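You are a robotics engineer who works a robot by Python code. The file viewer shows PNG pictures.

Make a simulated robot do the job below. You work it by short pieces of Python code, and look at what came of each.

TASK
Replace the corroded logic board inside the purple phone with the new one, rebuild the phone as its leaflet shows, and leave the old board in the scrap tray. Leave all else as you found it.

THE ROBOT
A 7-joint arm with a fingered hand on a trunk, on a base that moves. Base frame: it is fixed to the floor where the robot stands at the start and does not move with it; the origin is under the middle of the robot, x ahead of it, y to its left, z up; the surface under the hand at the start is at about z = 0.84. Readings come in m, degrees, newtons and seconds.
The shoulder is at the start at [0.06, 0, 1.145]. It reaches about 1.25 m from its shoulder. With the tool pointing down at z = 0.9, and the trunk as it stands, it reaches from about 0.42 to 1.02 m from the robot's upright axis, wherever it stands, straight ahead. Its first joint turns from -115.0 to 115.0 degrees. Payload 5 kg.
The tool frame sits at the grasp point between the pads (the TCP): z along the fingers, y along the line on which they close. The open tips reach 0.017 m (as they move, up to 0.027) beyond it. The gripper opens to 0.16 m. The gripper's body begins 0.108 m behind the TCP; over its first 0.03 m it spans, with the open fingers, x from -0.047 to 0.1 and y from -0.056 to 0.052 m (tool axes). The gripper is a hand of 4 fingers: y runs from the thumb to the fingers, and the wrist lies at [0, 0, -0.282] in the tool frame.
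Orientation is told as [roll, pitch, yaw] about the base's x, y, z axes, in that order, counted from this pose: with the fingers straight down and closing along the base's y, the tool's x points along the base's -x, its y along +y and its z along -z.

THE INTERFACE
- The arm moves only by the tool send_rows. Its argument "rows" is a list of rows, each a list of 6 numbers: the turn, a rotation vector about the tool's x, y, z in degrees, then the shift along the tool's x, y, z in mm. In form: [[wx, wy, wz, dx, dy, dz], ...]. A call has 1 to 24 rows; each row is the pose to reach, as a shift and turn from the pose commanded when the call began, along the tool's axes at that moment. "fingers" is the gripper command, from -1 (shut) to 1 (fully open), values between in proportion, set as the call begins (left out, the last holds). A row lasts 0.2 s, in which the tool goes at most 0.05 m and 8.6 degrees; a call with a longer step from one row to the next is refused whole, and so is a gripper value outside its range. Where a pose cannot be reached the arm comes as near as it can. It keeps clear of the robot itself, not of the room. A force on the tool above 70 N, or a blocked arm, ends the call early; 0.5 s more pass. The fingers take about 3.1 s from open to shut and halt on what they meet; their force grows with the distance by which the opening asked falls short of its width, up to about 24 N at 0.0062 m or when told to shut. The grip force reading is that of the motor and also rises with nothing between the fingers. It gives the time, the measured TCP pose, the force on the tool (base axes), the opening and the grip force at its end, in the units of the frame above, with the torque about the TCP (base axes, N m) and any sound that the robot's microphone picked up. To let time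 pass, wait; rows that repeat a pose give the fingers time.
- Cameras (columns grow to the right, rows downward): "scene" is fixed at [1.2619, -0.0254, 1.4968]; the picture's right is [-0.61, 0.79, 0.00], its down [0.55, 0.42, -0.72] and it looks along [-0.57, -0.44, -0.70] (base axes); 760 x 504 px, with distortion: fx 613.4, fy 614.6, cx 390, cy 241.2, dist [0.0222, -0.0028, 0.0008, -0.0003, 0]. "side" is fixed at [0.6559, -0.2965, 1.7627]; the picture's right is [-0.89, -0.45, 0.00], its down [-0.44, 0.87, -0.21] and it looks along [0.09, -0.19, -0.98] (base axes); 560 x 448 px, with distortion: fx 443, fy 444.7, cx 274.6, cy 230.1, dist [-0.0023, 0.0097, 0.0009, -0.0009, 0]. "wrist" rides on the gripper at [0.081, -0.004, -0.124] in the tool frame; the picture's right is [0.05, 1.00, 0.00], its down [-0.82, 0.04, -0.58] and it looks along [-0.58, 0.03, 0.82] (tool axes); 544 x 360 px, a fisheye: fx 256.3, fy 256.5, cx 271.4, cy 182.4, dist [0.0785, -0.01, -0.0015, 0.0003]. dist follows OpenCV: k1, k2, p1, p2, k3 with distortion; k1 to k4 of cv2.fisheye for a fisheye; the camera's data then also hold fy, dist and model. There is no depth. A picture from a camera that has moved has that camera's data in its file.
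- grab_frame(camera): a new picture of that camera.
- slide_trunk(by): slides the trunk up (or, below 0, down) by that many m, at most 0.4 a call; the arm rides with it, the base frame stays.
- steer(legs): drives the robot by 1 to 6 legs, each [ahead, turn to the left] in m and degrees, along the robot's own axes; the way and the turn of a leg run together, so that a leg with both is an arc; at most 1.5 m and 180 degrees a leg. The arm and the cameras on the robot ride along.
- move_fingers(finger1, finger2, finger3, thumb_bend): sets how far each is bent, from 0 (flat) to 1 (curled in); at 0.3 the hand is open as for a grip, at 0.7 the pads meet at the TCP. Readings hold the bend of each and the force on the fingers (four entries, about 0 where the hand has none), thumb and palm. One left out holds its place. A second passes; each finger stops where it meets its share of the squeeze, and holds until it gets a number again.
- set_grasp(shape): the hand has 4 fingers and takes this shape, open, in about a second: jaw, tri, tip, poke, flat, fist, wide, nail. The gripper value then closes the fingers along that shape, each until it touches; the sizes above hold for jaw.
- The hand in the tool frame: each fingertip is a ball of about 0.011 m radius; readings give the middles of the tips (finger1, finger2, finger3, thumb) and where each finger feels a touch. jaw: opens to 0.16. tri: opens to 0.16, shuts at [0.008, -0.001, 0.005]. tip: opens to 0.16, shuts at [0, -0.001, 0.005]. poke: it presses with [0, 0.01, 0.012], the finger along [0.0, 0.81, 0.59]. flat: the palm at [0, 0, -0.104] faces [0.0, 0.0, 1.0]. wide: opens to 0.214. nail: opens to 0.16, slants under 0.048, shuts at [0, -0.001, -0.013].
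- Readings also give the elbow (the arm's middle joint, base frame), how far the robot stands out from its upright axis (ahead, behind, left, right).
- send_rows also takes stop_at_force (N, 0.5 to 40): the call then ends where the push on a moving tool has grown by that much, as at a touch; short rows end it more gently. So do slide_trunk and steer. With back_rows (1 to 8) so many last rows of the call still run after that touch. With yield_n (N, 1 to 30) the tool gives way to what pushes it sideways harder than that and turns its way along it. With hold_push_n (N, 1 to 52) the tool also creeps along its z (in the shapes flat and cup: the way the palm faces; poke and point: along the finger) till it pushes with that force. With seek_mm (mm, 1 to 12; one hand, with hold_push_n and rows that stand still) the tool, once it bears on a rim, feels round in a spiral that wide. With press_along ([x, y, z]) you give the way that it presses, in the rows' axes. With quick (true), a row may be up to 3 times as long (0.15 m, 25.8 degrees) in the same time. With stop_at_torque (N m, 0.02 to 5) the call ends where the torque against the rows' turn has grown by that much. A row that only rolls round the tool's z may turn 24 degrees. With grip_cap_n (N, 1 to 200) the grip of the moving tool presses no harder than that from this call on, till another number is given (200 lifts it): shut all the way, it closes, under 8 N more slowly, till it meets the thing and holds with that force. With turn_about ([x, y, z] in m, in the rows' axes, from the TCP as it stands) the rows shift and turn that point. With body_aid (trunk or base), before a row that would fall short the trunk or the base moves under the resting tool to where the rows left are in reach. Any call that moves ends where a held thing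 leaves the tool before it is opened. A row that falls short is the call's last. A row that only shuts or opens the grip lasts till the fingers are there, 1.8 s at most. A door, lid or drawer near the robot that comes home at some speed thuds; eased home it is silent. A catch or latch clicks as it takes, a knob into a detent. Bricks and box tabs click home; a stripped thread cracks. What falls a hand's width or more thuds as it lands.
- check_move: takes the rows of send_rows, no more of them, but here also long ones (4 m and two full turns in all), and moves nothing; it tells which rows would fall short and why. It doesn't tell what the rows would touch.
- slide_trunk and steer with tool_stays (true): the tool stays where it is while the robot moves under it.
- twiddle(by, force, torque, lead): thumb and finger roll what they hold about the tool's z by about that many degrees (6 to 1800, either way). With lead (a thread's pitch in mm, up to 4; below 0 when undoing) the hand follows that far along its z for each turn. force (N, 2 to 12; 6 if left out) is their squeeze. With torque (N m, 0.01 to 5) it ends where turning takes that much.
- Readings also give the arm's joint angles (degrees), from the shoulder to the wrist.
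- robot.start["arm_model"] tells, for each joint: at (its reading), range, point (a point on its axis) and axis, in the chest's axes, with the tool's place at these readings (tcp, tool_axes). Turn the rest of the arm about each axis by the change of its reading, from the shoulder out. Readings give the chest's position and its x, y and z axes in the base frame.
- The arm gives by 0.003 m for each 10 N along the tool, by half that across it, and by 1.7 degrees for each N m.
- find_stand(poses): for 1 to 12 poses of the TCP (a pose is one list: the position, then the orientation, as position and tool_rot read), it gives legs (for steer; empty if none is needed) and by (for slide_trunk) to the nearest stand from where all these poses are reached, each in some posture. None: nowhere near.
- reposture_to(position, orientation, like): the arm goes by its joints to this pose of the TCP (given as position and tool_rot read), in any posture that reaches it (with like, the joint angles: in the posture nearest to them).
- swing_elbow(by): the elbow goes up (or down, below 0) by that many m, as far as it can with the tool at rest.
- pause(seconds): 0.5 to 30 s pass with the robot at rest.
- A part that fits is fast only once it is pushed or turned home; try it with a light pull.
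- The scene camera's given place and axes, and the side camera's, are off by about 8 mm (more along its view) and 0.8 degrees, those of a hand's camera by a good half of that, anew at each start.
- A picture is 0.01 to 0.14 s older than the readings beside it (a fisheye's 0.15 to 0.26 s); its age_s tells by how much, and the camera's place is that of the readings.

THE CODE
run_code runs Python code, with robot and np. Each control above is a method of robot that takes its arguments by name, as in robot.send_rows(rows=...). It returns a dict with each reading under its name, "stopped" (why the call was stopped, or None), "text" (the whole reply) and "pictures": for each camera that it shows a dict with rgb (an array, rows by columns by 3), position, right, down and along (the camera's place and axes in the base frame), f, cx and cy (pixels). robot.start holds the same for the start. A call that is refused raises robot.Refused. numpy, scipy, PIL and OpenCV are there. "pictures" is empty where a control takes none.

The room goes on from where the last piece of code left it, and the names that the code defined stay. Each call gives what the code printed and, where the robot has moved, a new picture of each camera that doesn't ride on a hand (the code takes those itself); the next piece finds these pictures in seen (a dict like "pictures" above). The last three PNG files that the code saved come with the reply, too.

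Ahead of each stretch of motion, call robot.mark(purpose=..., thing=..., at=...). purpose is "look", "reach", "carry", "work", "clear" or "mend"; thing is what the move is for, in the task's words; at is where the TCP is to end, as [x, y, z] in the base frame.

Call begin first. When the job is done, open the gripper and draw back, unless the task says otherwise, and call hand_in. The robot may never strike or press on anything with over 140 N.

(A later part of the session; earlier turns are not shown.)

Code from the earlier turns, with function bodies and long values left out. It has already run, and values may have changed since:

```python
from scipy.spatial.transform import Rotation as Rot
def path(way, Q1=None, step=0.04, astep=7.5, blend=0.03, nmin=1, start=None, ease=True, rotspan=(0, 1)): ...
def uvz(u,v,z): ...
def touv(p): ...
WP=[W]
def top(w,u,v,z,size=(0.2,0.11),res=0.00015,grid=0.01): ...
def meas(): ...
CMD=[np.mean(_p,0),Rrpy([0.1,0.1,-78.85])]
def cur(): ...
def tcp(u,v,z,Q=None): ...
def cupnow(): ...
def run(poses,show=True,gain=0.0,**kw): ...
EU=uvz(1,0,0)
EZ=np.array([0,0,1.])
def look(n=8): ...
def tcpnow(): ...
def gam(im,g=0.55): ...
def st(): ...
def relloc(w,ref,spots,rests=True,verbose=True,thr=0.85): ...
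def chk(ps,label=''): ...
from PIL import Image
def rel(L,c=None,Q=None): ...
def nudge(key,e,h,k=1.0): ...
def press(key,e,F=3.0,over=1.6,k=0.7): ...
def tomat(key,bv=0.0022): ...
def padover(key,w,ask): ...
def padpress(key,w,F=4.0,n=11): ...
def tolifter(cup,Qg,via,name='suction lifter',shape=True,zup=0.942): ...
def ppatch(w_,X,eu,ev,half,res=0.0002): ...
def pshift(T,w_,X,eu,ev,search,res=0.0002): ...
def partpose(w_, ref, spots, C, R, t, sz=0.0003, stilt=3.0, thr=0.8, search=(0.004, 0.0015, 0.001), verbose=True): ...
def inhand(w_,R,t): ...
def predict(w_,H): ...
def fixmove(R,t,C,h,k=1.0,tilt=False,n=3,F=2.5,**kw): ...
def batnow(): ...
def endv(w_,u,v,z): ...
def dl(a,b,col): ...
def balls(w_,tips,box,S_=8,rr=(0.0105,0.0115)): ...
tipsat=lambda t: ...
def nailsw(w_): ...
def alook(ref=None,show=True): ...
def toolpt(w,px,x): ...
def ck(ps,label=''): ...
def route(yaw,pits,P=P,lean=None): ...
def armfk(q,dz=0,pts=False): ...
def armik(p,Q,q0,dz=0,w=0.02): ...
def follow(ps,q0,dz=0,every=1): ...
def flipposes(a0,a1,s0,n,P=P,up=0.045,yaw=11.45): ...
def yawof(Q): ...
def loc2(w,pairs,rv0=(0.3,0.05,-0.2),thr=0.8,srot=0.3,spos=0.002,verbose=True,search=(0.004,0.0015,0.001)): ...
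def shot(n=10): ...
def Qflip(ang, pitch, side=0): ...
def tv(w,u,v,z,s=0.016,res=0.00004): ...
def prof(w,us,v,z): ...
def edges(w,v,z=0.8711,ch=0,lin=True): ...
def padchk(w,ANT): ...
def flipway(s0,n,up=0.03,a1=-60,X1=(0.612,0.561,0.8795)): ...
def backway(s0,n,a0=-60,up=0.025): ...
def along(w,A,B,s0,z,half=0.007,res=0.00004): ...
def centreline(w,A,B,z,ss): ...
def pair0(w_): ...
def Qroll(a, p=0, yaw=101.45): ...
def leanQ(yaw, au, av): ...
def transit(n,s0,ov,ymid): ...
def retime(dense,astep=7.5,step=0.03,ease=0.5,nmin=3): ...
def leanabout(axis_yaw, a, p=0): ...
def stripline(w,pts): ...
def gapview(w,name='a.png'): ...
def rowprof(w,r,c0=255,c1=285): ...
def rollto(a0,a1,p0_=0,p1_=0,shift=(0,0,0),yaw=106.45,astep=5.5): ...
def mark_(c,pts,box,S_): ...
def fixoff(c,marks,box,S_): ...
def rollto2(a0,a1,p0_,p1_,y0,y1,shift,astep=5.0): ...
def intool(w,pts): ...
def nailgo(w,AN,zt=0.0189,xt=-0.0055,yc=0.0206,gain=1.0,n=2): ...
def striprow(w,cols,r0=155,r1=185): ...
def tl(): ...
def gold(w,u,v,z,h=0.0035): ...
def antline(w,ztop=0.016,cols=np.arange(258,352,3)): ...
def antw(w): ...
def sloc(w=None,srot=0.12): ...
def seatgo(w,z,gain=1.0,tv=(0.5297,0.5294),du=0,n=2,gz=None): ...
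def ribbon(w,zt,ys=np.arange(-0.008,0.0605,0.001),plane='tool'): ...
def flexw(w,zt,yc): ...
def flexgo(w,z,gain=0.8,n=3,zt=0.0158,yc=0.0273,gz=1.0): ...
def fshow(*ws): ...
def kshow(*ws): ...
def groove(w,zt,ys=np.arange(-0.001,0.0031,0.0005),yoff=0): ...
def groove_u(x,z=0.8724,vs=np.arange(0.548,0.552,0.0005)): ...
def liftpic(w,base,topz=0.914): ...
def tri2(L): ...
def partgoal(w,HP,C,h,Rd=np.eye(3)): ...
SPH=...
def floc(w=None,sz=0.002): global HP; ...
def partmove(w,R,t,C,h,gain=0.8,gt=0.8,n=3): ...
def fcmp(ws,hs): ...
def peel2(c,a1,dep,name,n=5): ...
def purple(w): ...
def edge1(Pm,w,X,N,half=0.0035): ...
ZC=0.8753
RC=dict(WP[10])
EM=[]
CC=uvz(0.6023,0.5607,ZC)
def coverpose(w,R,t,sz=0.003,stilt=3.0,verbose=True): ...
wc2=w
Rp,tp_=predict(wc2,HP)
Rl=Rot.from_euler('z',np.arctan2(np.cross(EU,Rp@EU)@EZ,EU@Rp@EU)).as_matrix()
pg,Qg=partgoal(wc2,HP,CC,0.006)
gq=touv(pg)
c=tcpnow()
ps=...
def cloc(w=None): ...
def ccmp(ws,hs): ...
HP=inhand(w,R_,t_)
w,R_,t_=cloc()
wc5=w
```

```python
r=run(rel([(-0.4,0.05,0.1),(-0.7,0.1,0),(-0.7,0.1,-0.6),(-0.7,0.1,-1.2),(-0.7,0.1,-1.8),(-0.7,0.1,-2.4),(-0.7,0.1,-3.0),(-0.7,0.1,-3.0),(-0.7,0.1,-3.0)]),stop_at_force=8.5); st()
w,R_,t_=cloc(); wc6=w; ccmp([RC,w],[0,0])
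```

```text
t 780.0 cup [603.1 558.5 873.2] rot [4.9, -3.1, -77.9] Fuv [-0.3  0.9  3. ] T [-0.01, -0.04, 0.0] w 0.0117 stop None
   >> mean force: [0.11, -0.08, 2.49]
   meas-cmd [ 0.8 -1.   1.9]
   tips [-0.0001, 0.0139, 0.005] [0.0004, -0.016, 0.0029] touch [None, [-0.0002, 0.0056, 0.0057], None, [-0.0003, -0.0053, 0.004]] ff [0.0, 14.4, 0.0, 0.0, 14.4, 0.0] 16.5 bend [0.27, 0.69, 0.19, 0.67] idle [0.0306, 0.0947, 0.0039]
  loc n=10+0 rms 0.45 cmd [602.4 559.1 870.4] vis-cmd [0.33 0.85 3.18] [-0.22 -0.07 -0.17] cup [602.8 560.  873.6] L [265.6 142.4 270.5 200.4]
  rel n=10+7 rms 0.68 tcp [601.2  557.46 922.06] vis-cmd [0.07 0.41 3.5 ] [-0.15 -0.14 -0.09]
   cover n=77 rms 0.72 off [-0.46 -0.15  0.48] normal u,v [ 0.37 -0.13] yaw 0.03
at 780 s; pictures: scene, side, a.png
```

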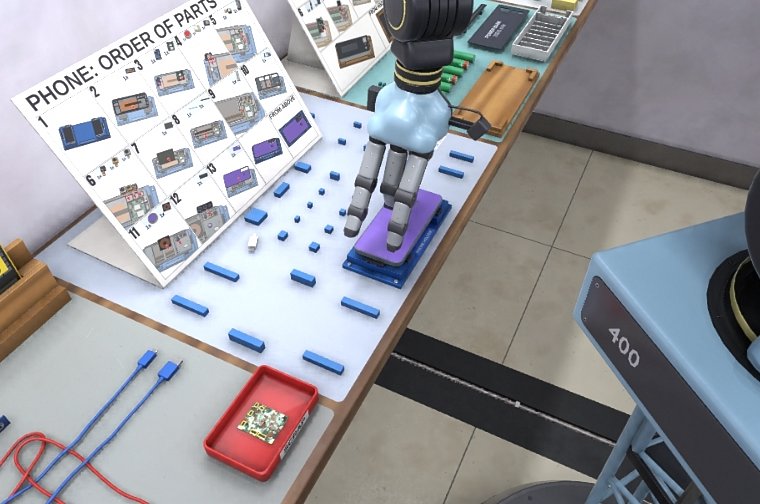

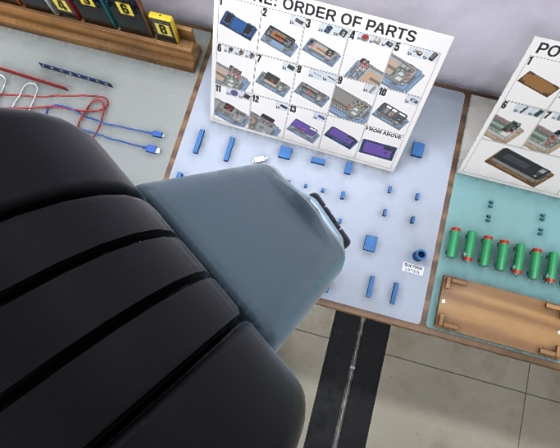

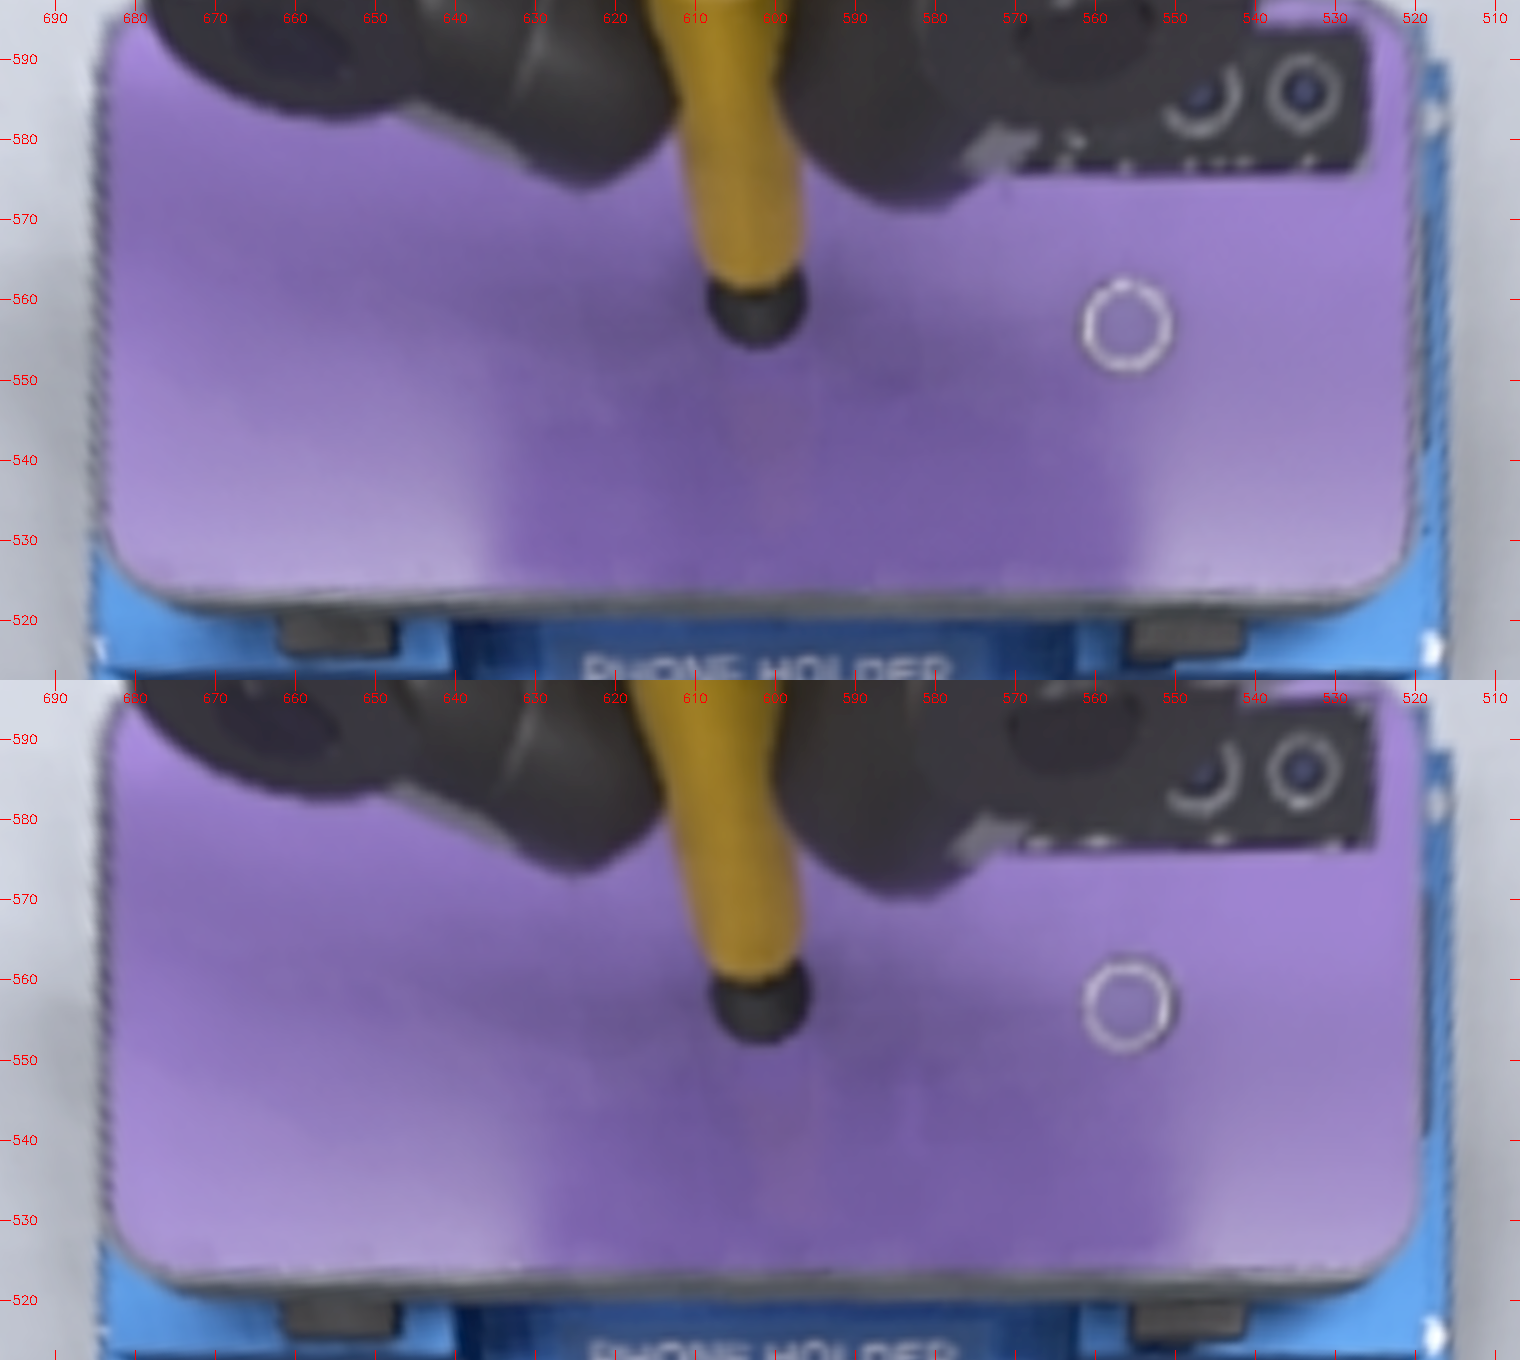

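```python
r=run(rel([(0.4,0.05,0),(0.7,0.1,-0.3),(0.7,0.1,-0.9),(0.7,0.1,-1.5),(0.7,0.1,-2.1),(0.7,0.1,-2.7),(0.7,0.1,-2.7),(0.7,0.1,-2.7)]),stop_at_force=7.5); st()
w,R_,t_=cloc(); wc7=w; ccmp([RC,w],[0,0])
```

```text
t 781.9 cup [603.4 559.  872.8] rot [4.9, -3.1, -77.9] Fuv [-0.9 -0.5  2.9] T [0.03, 0.02, -0.02] w 0.012 stop stopped in row 7: the force on the tool changed by as much as was asked; the commanded pose now lies on the row's line, as far along as the tool got
   >> stopped in row 7: the force on the tool changed by as much as was asked; the commanded pose now lies on the row's line, as far along as the tool got
   tips [-0.0001, 0.0139, 0.005] [0.0004, -0.016, 0.0029] touch [None, [-0.0003, 0.006, 0.0058], None, [0.0001, -0.0065, 0.0042]] ff [0.0, 15.0, 0.0, 0.1, 15.0, 0.0] 16.5 bend [0.27, 0.69, 0.19, 0.67] idle [0.0306, 0.0947, 0.0039]
  loc n=10+0 rms 0.36 cmd [603.1 559.2 867.7] vis-cmd [-0.2   1.1   5.56] [-0.22 -0.14 -0.12] cup [603.  560.2 873.3] L [265.6 142.2 271.3 200.8]
  rel n=10+7 rms 0.71 tcp [601.56 558.   921.6 ] vis-cmd [-0.28  0.85  5.74] [-0.14 -0.15 -0.09]
   cover n=77 rms 0.75 off [-0.48  0.02  0.31] normal u,v [ 0.28 -0.17] yaw 0.07
at 782 s; pictures: scene, side, a.png
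```

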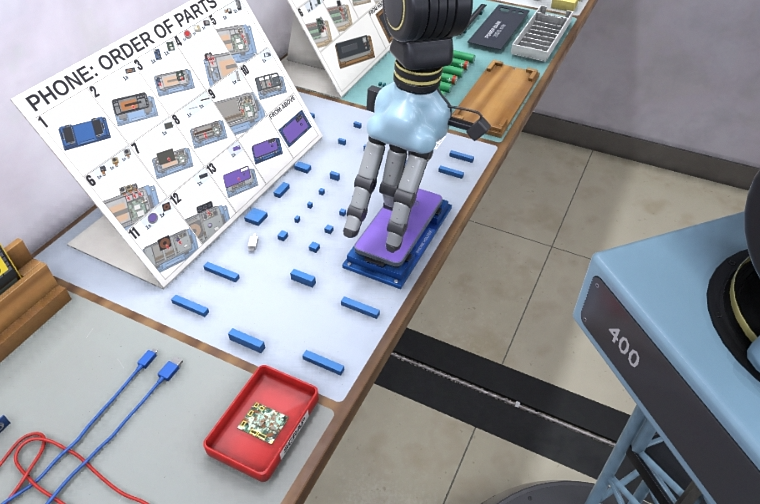

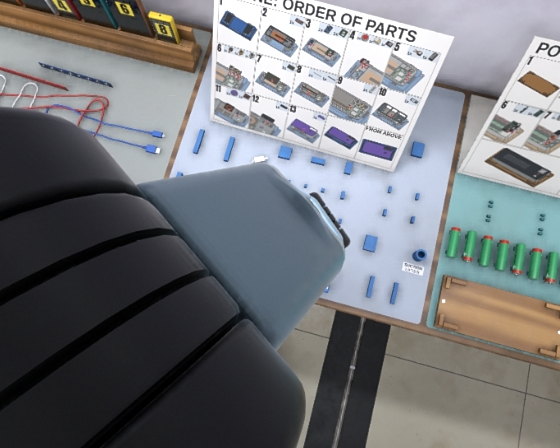

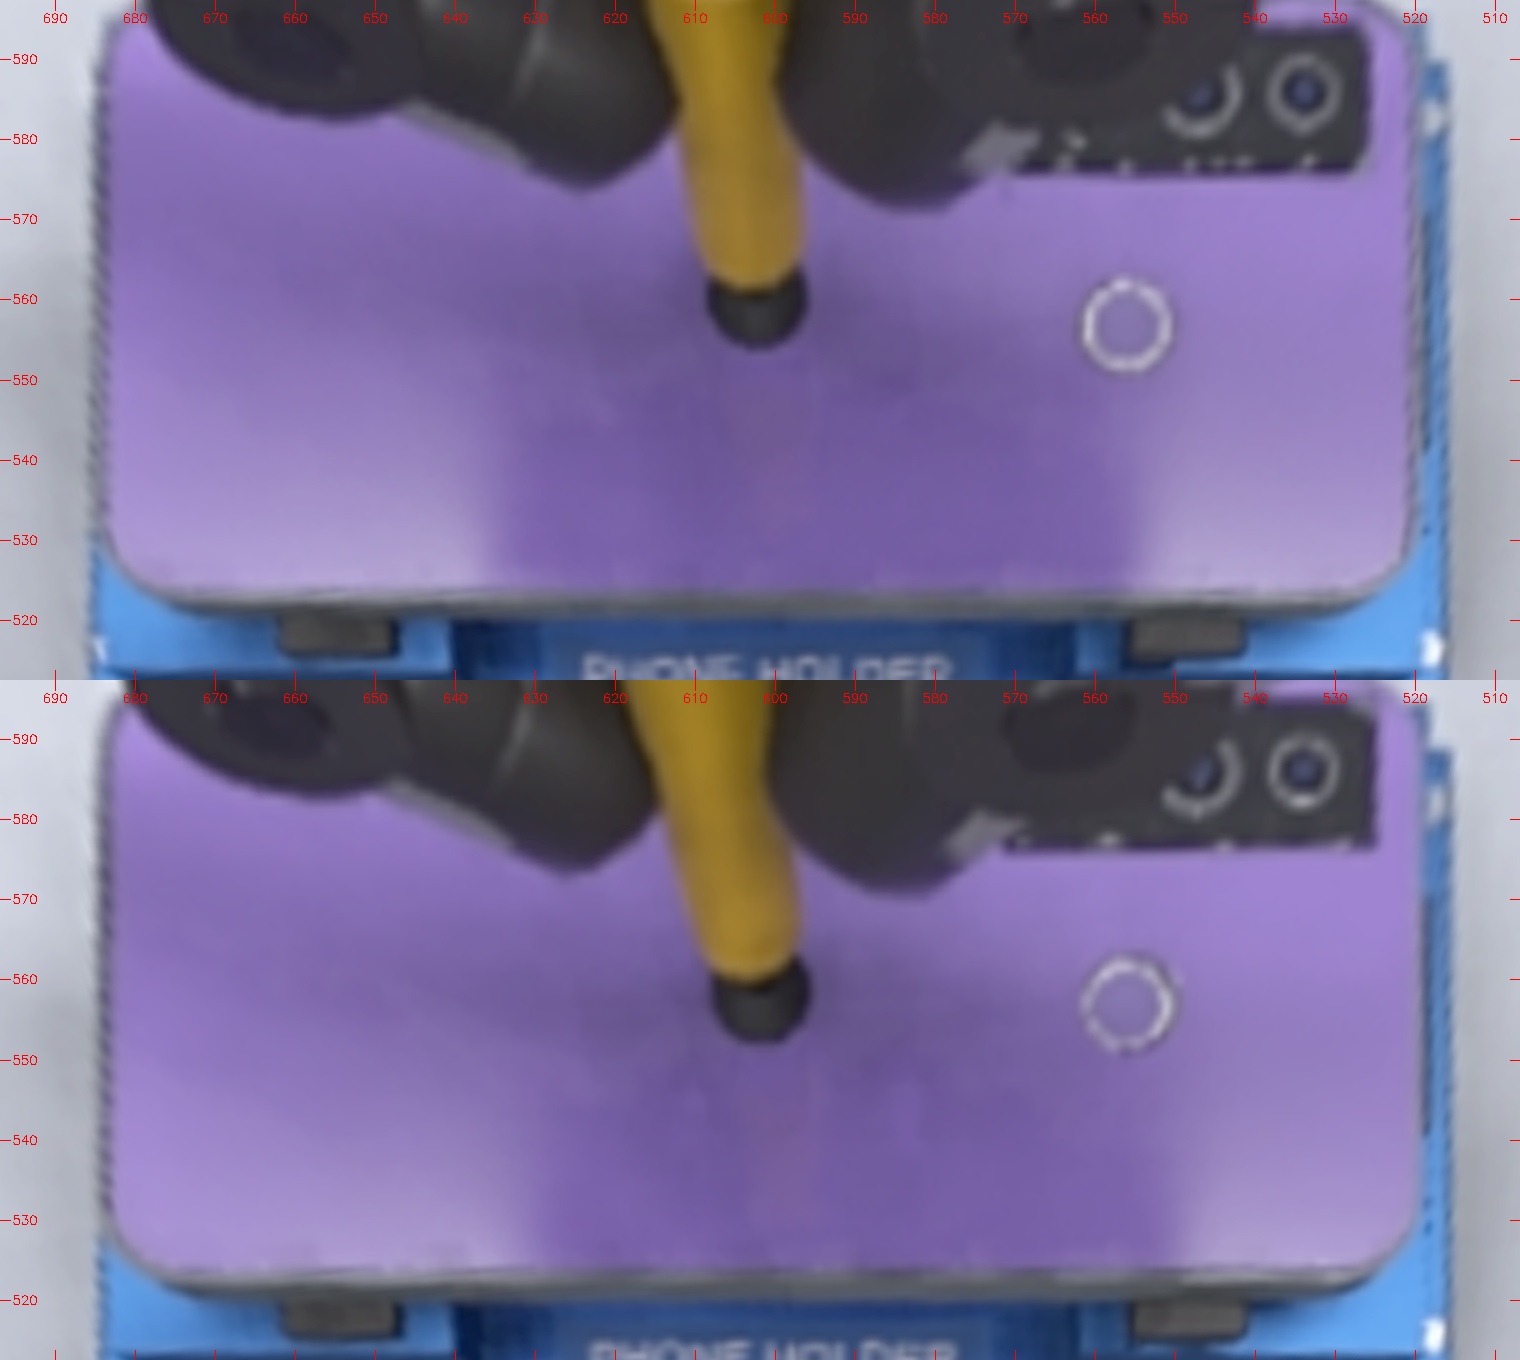

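```python
pm,Qm=meas(); p,Q=cur(); CMD[0]=np.r_[p[:2],pm[2]]; print(cupnow())
robot.mark(purpose='mend',thing='back cover',at=list(cur()[0]+EZ*0.002))
r=run(rel([(0,0,0.8),(0.1,0,1.6),(0.15,0,2.2),(0.15,0,2.2),(0.15,0,2.2)]),stop_at_force=6.5); st()
w,R_,t_=cloc(); wc8=w; ccmp([RC,w],[0,touv(t_-CC)[2]])
```

```text
[0.6031 0.5592 0.8728]
t 783.0 cup [603.2 560.6 874.4] rot [4.9, -3.1, -77.9] Fuv [ 0.2  0.5 -0.6] T [0.03, -0.04, 0.02] w 0.0119 stop None
   >> mean force: [0.16, 0.09, 0.2]
   meas-cmd [-0.   1.2 -0.6]
   tips [-0.0001, 0.0139, 0.005] [0.0004, -0.016, 0.0029] touch [None, [0.0001, 0.0054, 0.0052], None, [0.0003, -0.0064, 0.0035]] ff [0.1, 14.4, 0.0, 0.0, 14.4, 0.0] 16.2 bend [0.27, 0.69, 0.19, 0.67] idle [0.0306, 0.0947, 0.0039]
  loc n=10+0 rms 0.56 cmd [603.2 559.2 875. ] vis-cmd [-0.06  1.06 -0.75] [-0.18 -0.11 -0.12] cup [603.3 560.2 874.3] L [265.7 142.2 271.  200.4]
  rel n=10+7 rms 0.61 tcp [601.76 558.05 922.74] vis-cmd [-0.22  0.9  -0.46] [-0.07 -0.15 -0.08]
   cover n=77 rms 0.90 off [0.05 0.2  1.11] normal u,v [0.26 0.08] yaw -0.05
at 783 s; pictures: scene, side, a.png
```

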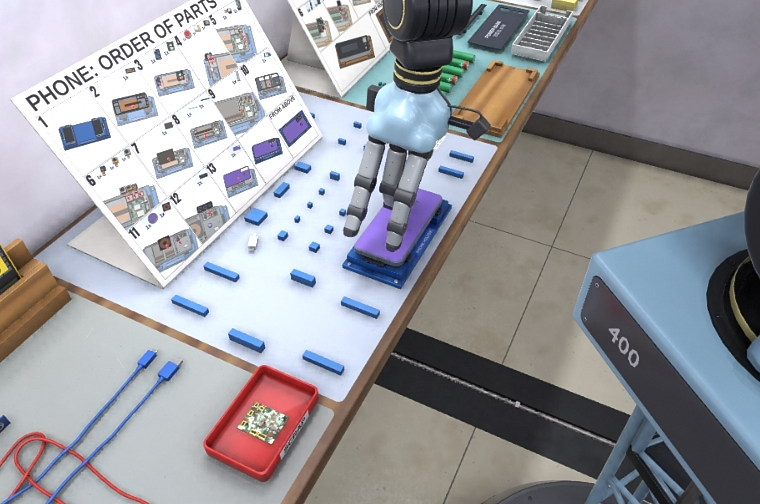

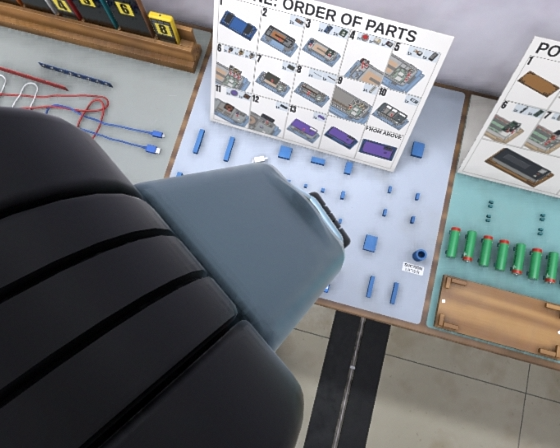

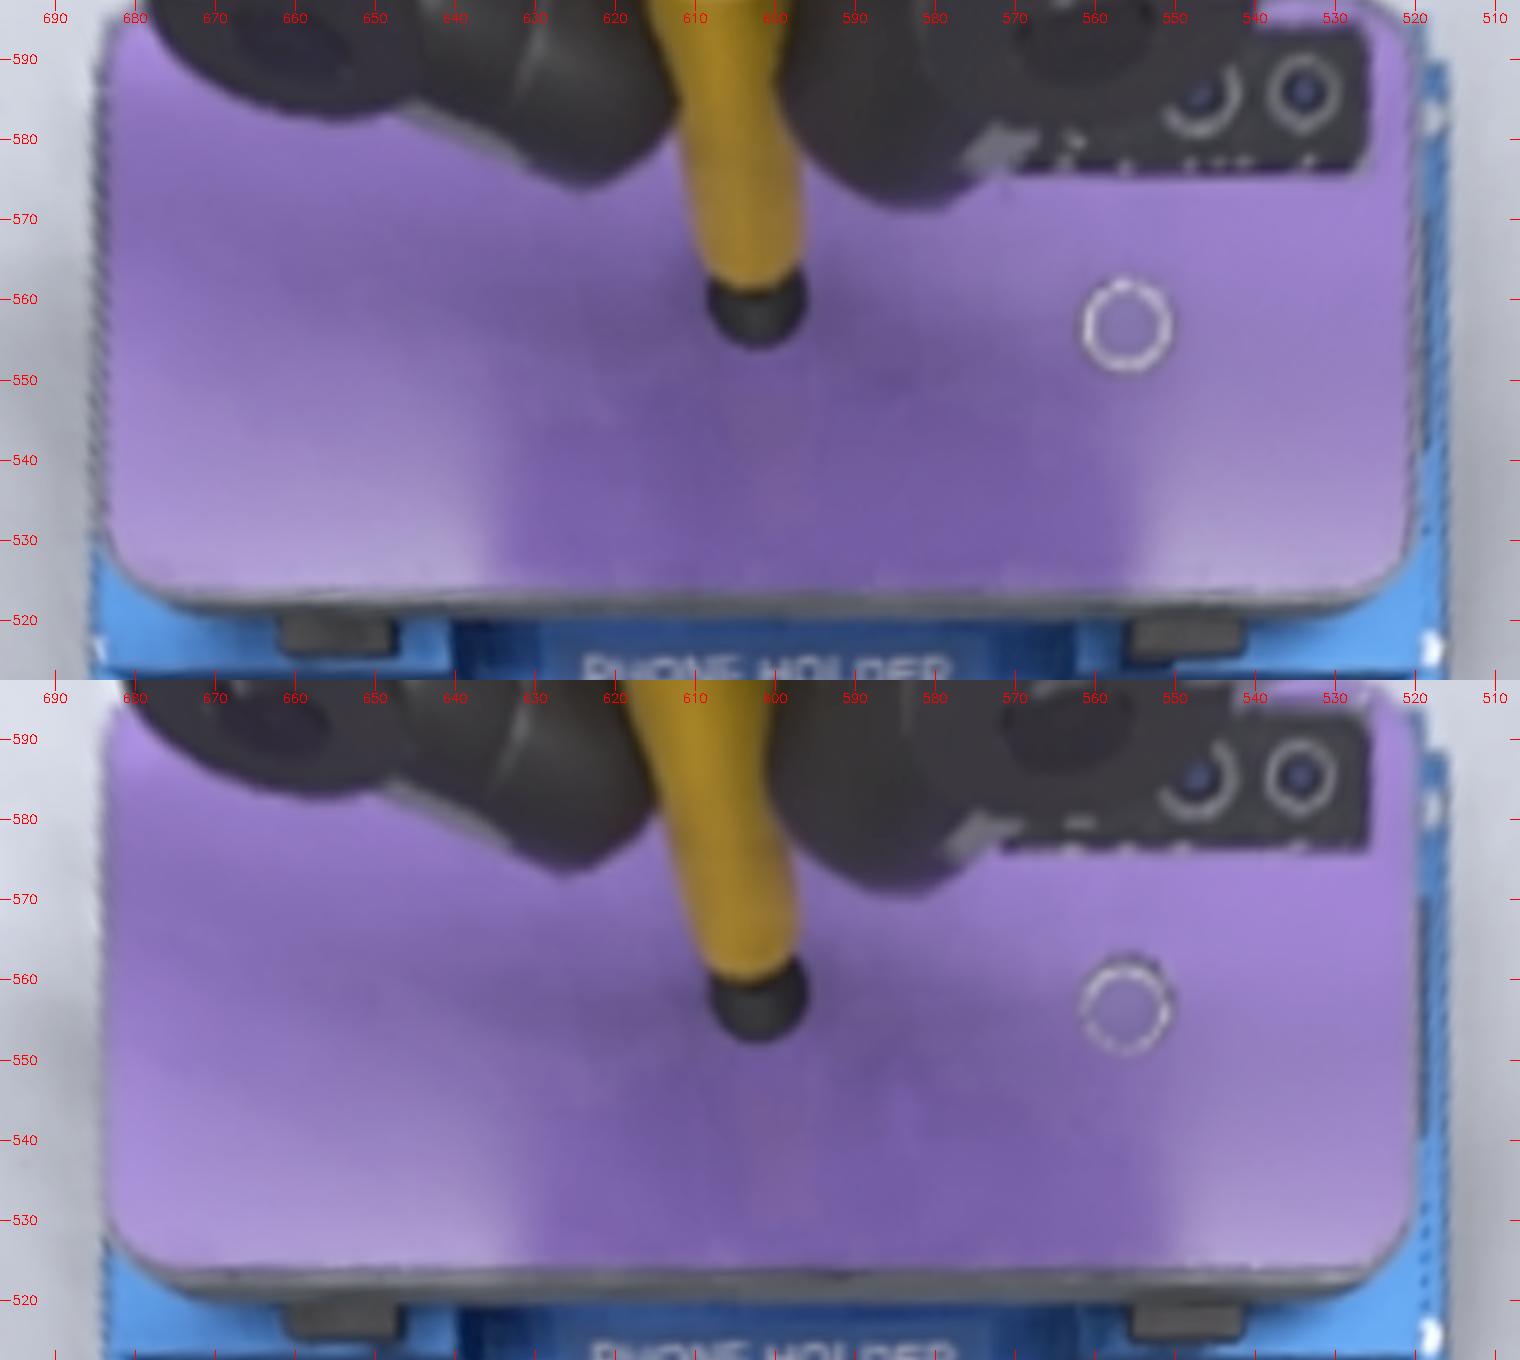

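```python
robot.mark(purpose='work',thing='back cover',at=list(cur()[0]-EZ*0.002))
r=run(rel([(0.12,-0.05,-0.6*k) for k in range(1,11)]),stop_at_force=9.0); st()
w,R_,t_=cloc(); wc9=w; ccmp([RC,w],[0,0])
```

```text
t 785.3 cup [604.3 560.5 872.5] rot [4.9, -3.1, -77.9] Fuv [ 0.2 -0.1  2.4] T [-0.03, 0.0, -0.01] w 0.0117 stop stopped in row 9: the force on the tool changed by as much as was asked; the commanded pose now lies on the row's line, as far along as the tool got
   >> stopped in row 9: the force on the tool changed by as much as was asked; the commanded pose now lies on the row's line, as far along as the tool got
   tips [-0.0001, 0.0139, 0.005] [0.0004, -0.016, 0.0029] touch [None, [-0.0001, 0.0055, 0.0049], None, [-0.0001, -0.0058, 0.0047]] ff [0.0, 14.3, 0.0, 0.0, 14.1, 0.0] 15.8 bend [0.27, 0.69, 0.19, 0.67] idle [0.0306, 0.0947, 0.0039]
  loc n=10+0 rms 0.53 cmd [603.4 559.1 872.5] vis-cmd [-0.34  1.81  1.  ] [-0.23 -0.09 -0.17] cup [603.1 560.7 873.5] L [265.7 142.  271.  200.7]
  rel n=10+7 rms 0.85 tcp [601.52 558.55 921.98] vis-cmd [-0.58  1.44  1.28] [-0.14 -0.14 -0.08]
   cover n=77 rms 0.76 off [-0.12  0.32  0.59] normal u,v [ 0.22 -0.32] yaw -0.01
at 785 s; pictures: scene, side, a.png
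```

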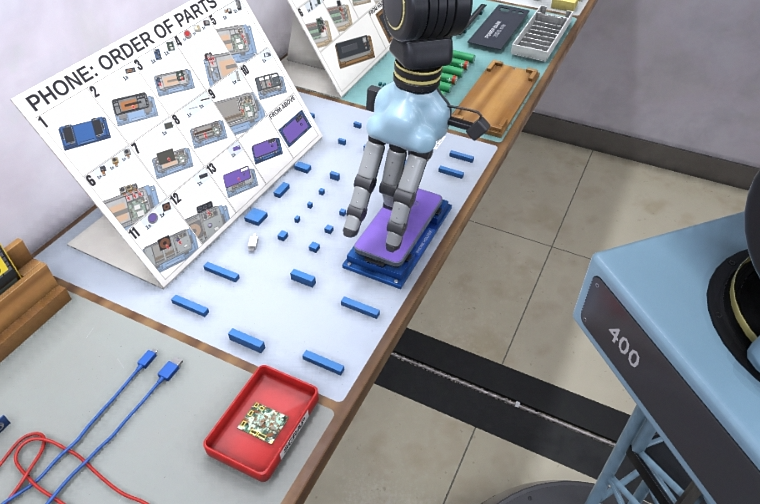

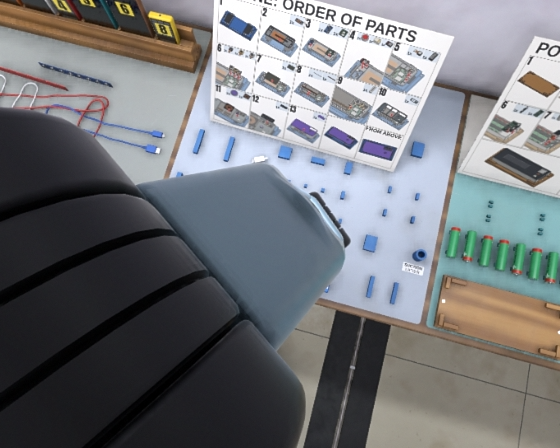

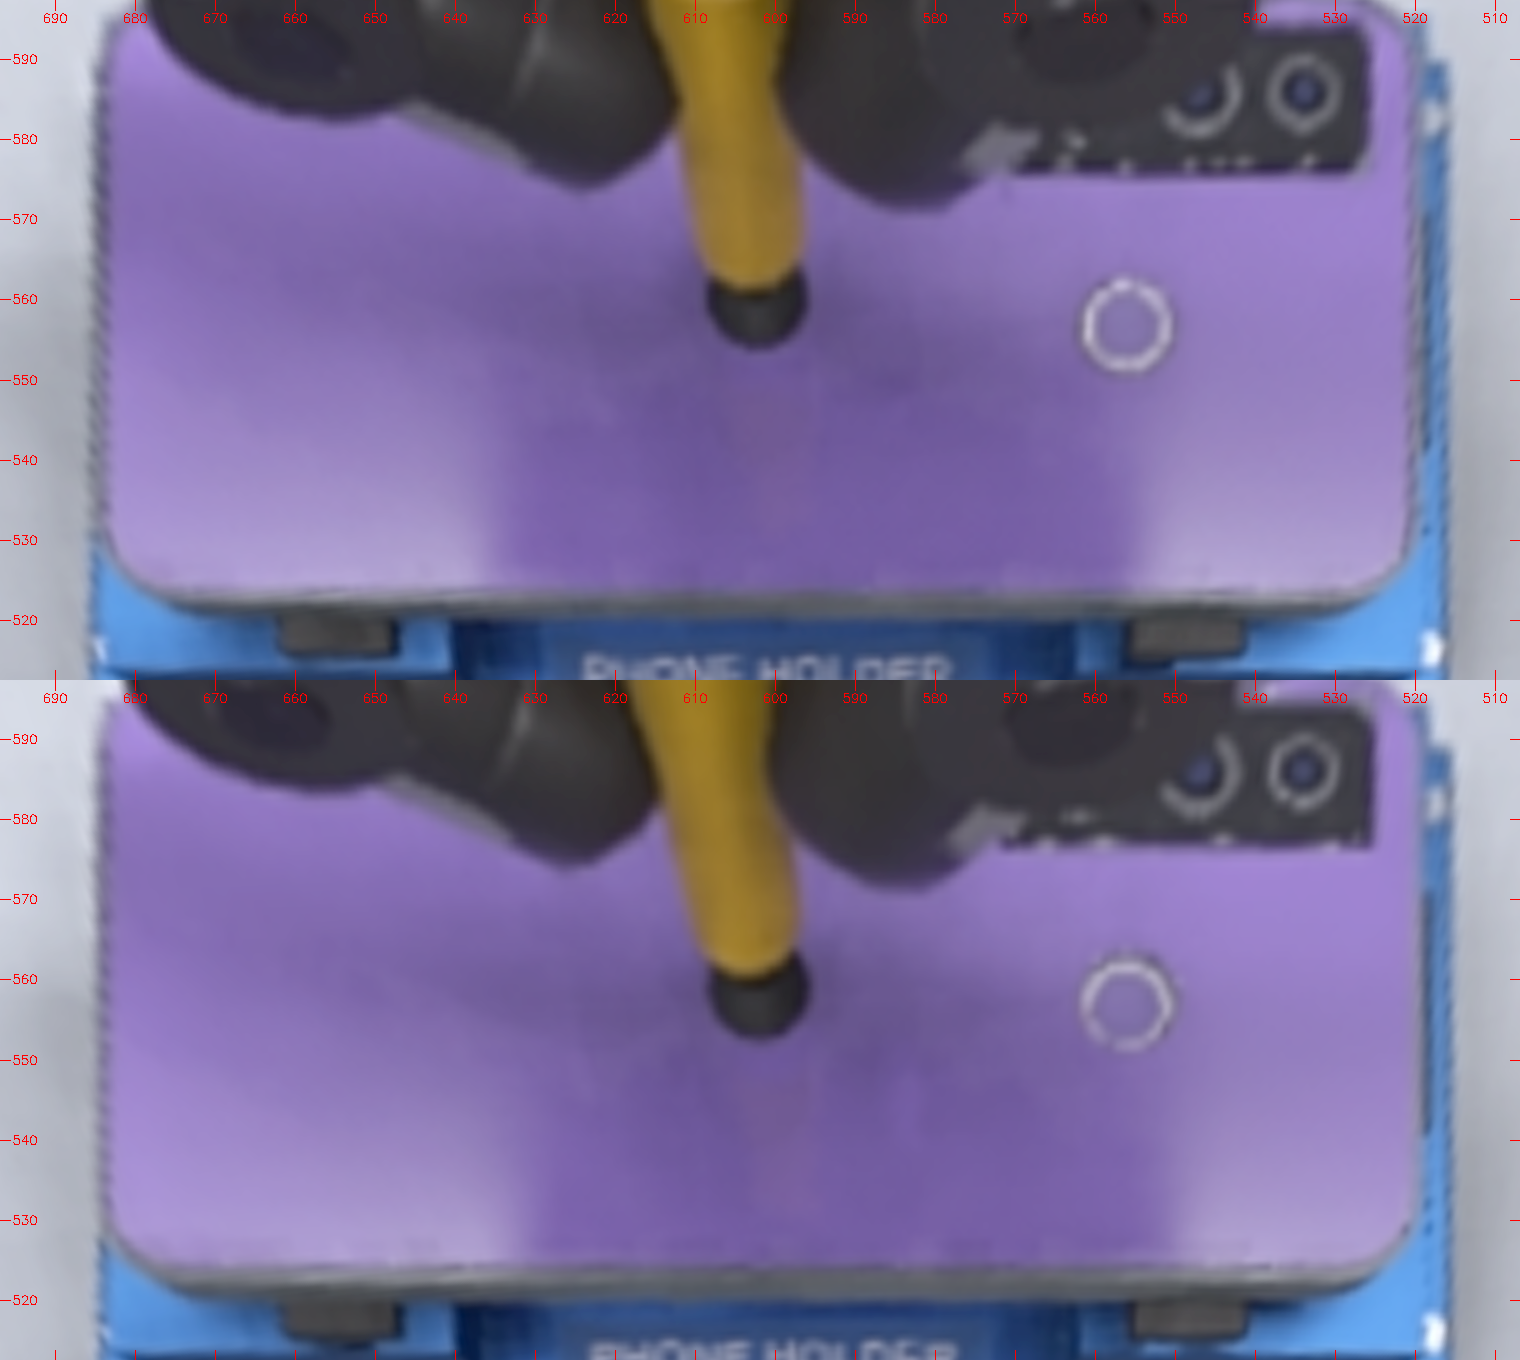

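```python
x9=dict(WP[9]); relloc(x9,RC,SPH); x11=dict(WP[11]); relloc(x11,RC,SPH)
S_=[RC,x9,x11,wc5,wc7,wc9]
rows_=[np.hstack([gam(top(x,0.556,0.557,ZC,size=(0.018,0.018),res=0.00007,grid=0.005),0.9) for x in S_]),
       np.hstack([gam(top(x,0.527,0.577,ZC,size=(0.018,0.018),res=0.00007,grid=0.005),0.7) for x in S_]),
       np.hstack([gam(top(x,0.527,0.593,ZC,size=(0.018,0.018),res=0.00007,grid=0.005),0.7) for x in S_]),
       np.hstack([gam(top(x,0.526,0.527,ZC,size=(0.018,0.018),res=0.00007,grid=0.005),0.9) for x in S_]),
       np.hstack([gam(top(x,0.680,0.527,ZC,size=(0.018,0.018),res=0.00007,grid=0.005),0.9) for x in S_])]
Image.fromarray(np.vstack(rows_)).save('a.png')
def edgeres(w):
    Pm=purple(w); G={}
    for X,N in EM:
        e=edge1(Pm,w,X,N); n=tuple(np.round(touv(N)[:2],1)); 
        if e is None or min(abs(n[0]),abs(n[1]))>0.05: continue
        key=str(n)+(' left' if touv(X)[0]<0.6 else ' right'); G.setdefault(key.replace('np.float64',''),[]).append(e*1000)
    print({k:round(float(np.median(v)),2) for k,v in G.items()})
for x in S_+[wc6,wc8]: edgeres(x)
```

```text
rel n=10+7 rms 0.80 tcp [601.68 557.14 929.57] vis-cmd [ 0.19 -1.1  -0.29] [-0.04 -0.19  0.17]
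  rel n=10+7 rms 0.50 tcp [601.48 558.54 924.66] vis-cmd [-0.98  0.8  -1.25] [ 0.2   0.29 -0.25]
{'((0.0), (-1.0)) left': 0.0, '((0.0), (-1.0)) right': 0.0, '((1.0), (0.0)) right': 0.0, '((-1.0), (0.0)) left': 0.0, '((0.0), (1.0)) left': 0.0}
{'((0.0), (-1.0)) left': 0.14, '((0.0), (-1.0)) right': 0.14, '((1.0), (0.0)) right': -0.05, '((-1.0), (0.0)) left': -0.02, '((0.0), (1.0)) left': -0.02}
{'((0.0), (-1.0)) left': -0.0, '((0.0), (-1.0)) right': -0.04, '((1.0), (0.0)) right': -0.0, '((-1.0), (0.0)) left': 0.01, '((0.0), (1.0)) left': 0.02}
{'((0.0), (-1.0)) left': -0.3, '((0.0), (-1.0)) right': -0.25, '((1.0), (0.0)) right': 0.94, '((-1.0), (0.0)) left': 0.07, '((0.0), (1.0)) left': 0.7}
{'((0.0), (-1.0)) left': -0.17, '((0.0), (-1.0)) right': 0.01, '((1.0), (0.0)) right': -0.51, '((-1.0), (0.0)) left': 0.73, '((0.0), (1.0)) left': 0.5}
{'((0.0), (-1.0)) left': -0.49, '((0.0), (-1.0)) right': -0.41, '((1.0), (0.0)) right': 0.01, '((-1.0), (0.0)) left': 0.45, '((0.0), (1.0)) left': 0.82}
{'((0.0), (-1.0)) left': -0.07, '((0.0), (-1.0)) right': 0.12, '((1.0), (0.0)) right': -0.46, '((-1.0), (0.0)) left': 0.81, '((0.0), (1.0)) left': 0.51}
{'((0.0), (-1.0)) left': -0.64, '((0.0), (-1.0)) right': -0.6, '((1.0), (0.0)) right': 0.45, '((-1.0), (0.0)) left': 0.54, '((0.0), (1.0)) left': 0.98}
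at 785 s; pictures: a.png
```

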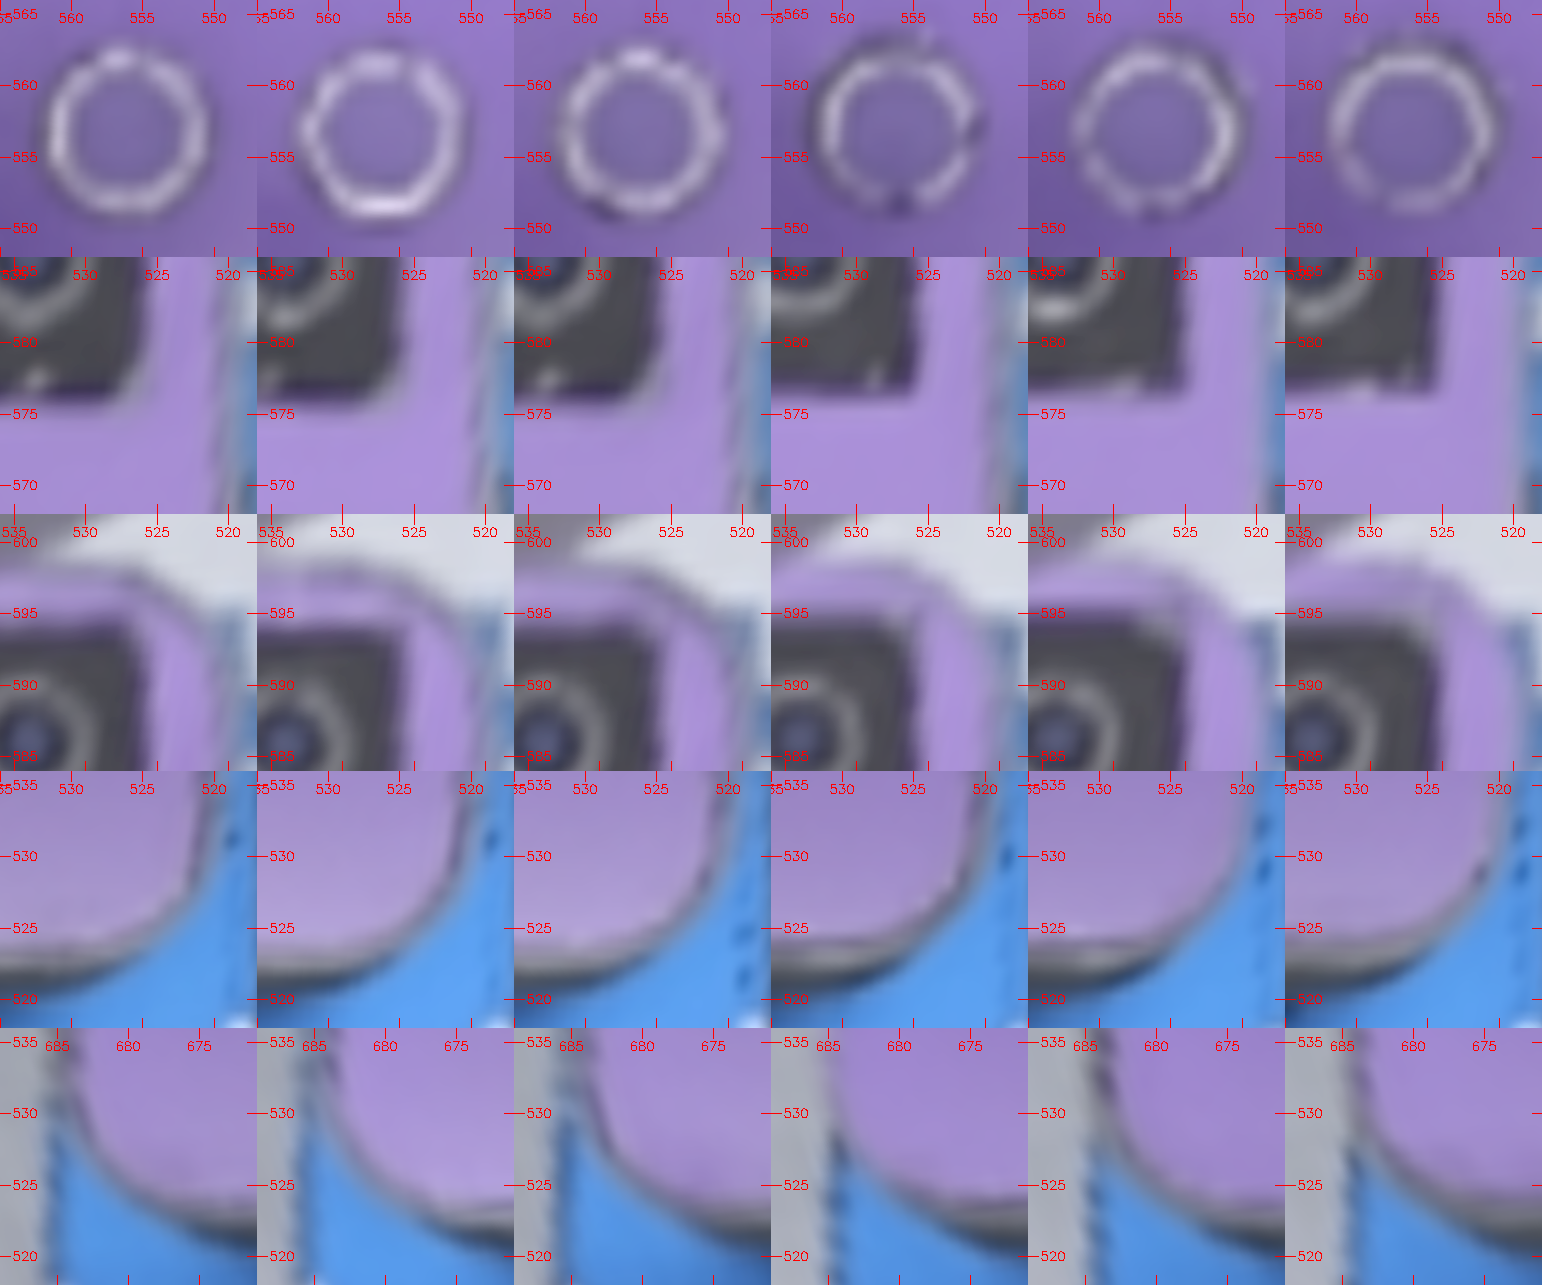

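```python
r=run(rel([(0.05,-0.15,-0.7),(0.1,-0.3,-1.4),(0.1,-0.4,-2.1),(0.1,-0.4,-2.8),(0.1,-0.4,-3.5),(0.1,-0.4,-3.5),(0.1,-0.4,-3.5)])); st()
w,R_,t_=cloc(); wc10=w; edgeres(w)
def czoom(S_):
    rows_=[np.hstack([gam(top(x,a,b,ZC,size=(0.018,0.018),res=0.00007,grid=0.005),g_) for x in S_]) for a,b,g_ in ((0.556,0.557,0.9),(0.527,0.577,0.7),(0.527,0.593,0.7),(0.526,0.527,0.9),(0.68,0.527,0.9))]
    Image.fromarray(np.vstack(rows_)).save('a.png')
czoom([RC,x11,wc9,w])
```

```text
t 786.8 cup [602.7 560.7 873.1] rot [4.9, -3.1, -77.8] Fuv [ 0.4  0.3 10.7] T [0.01, -0.05, 0.01] w 0.0118 stop None
   >> mean force: [0.34, -0.09, 10.98]
   meas-cmd [-0.7  1.7  0.9]
   tips [-0.0001, 0.0139, 0.005] [0.0, -0.0158, 0.0021] touch [None, [0.0003, 0.0064, 0.0043], None, [0.0, -0.007, 0.0036]] ff [0.0, 16.1, 0.0, 0.1, 15.7, 0.1] 15.3 bend [0.27, 0.69, 0.19, 0.67] idle [0.0306, 0.0947, 0.0039]
  loc n=10+0 rms 0.47 cmd [603.5 558.7 869. ] vis-cmd [-0.79  1.59  3.39] [-0.3  -0.13 -0.11] cup [603.2 560.8 872.5] L [266.2 143.  271.3 201.6]
  rel n=10+8 rms 1.84 tcp [601.39 558.07 920.82] vis-cmd [-0.82  1.36  3.62] [-0.19 -0.13 -0.09]
   cover n=77 rms 0.75 off [-0.13  0.39  0.3 ] normal u,v [ 0.19 -0.59] yaw -0.03
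{'((0.0), (-1.0)) left': -0.38, '((0.0), (-1.0)) right': -0.34, '((1.0), (0.0)) right': -0.13, '((-1.0), (0.0)) left': 0.3, '((0.0), (1.0)) left': 0.8}
at 787 s; pictures: scene, side, a.png
```

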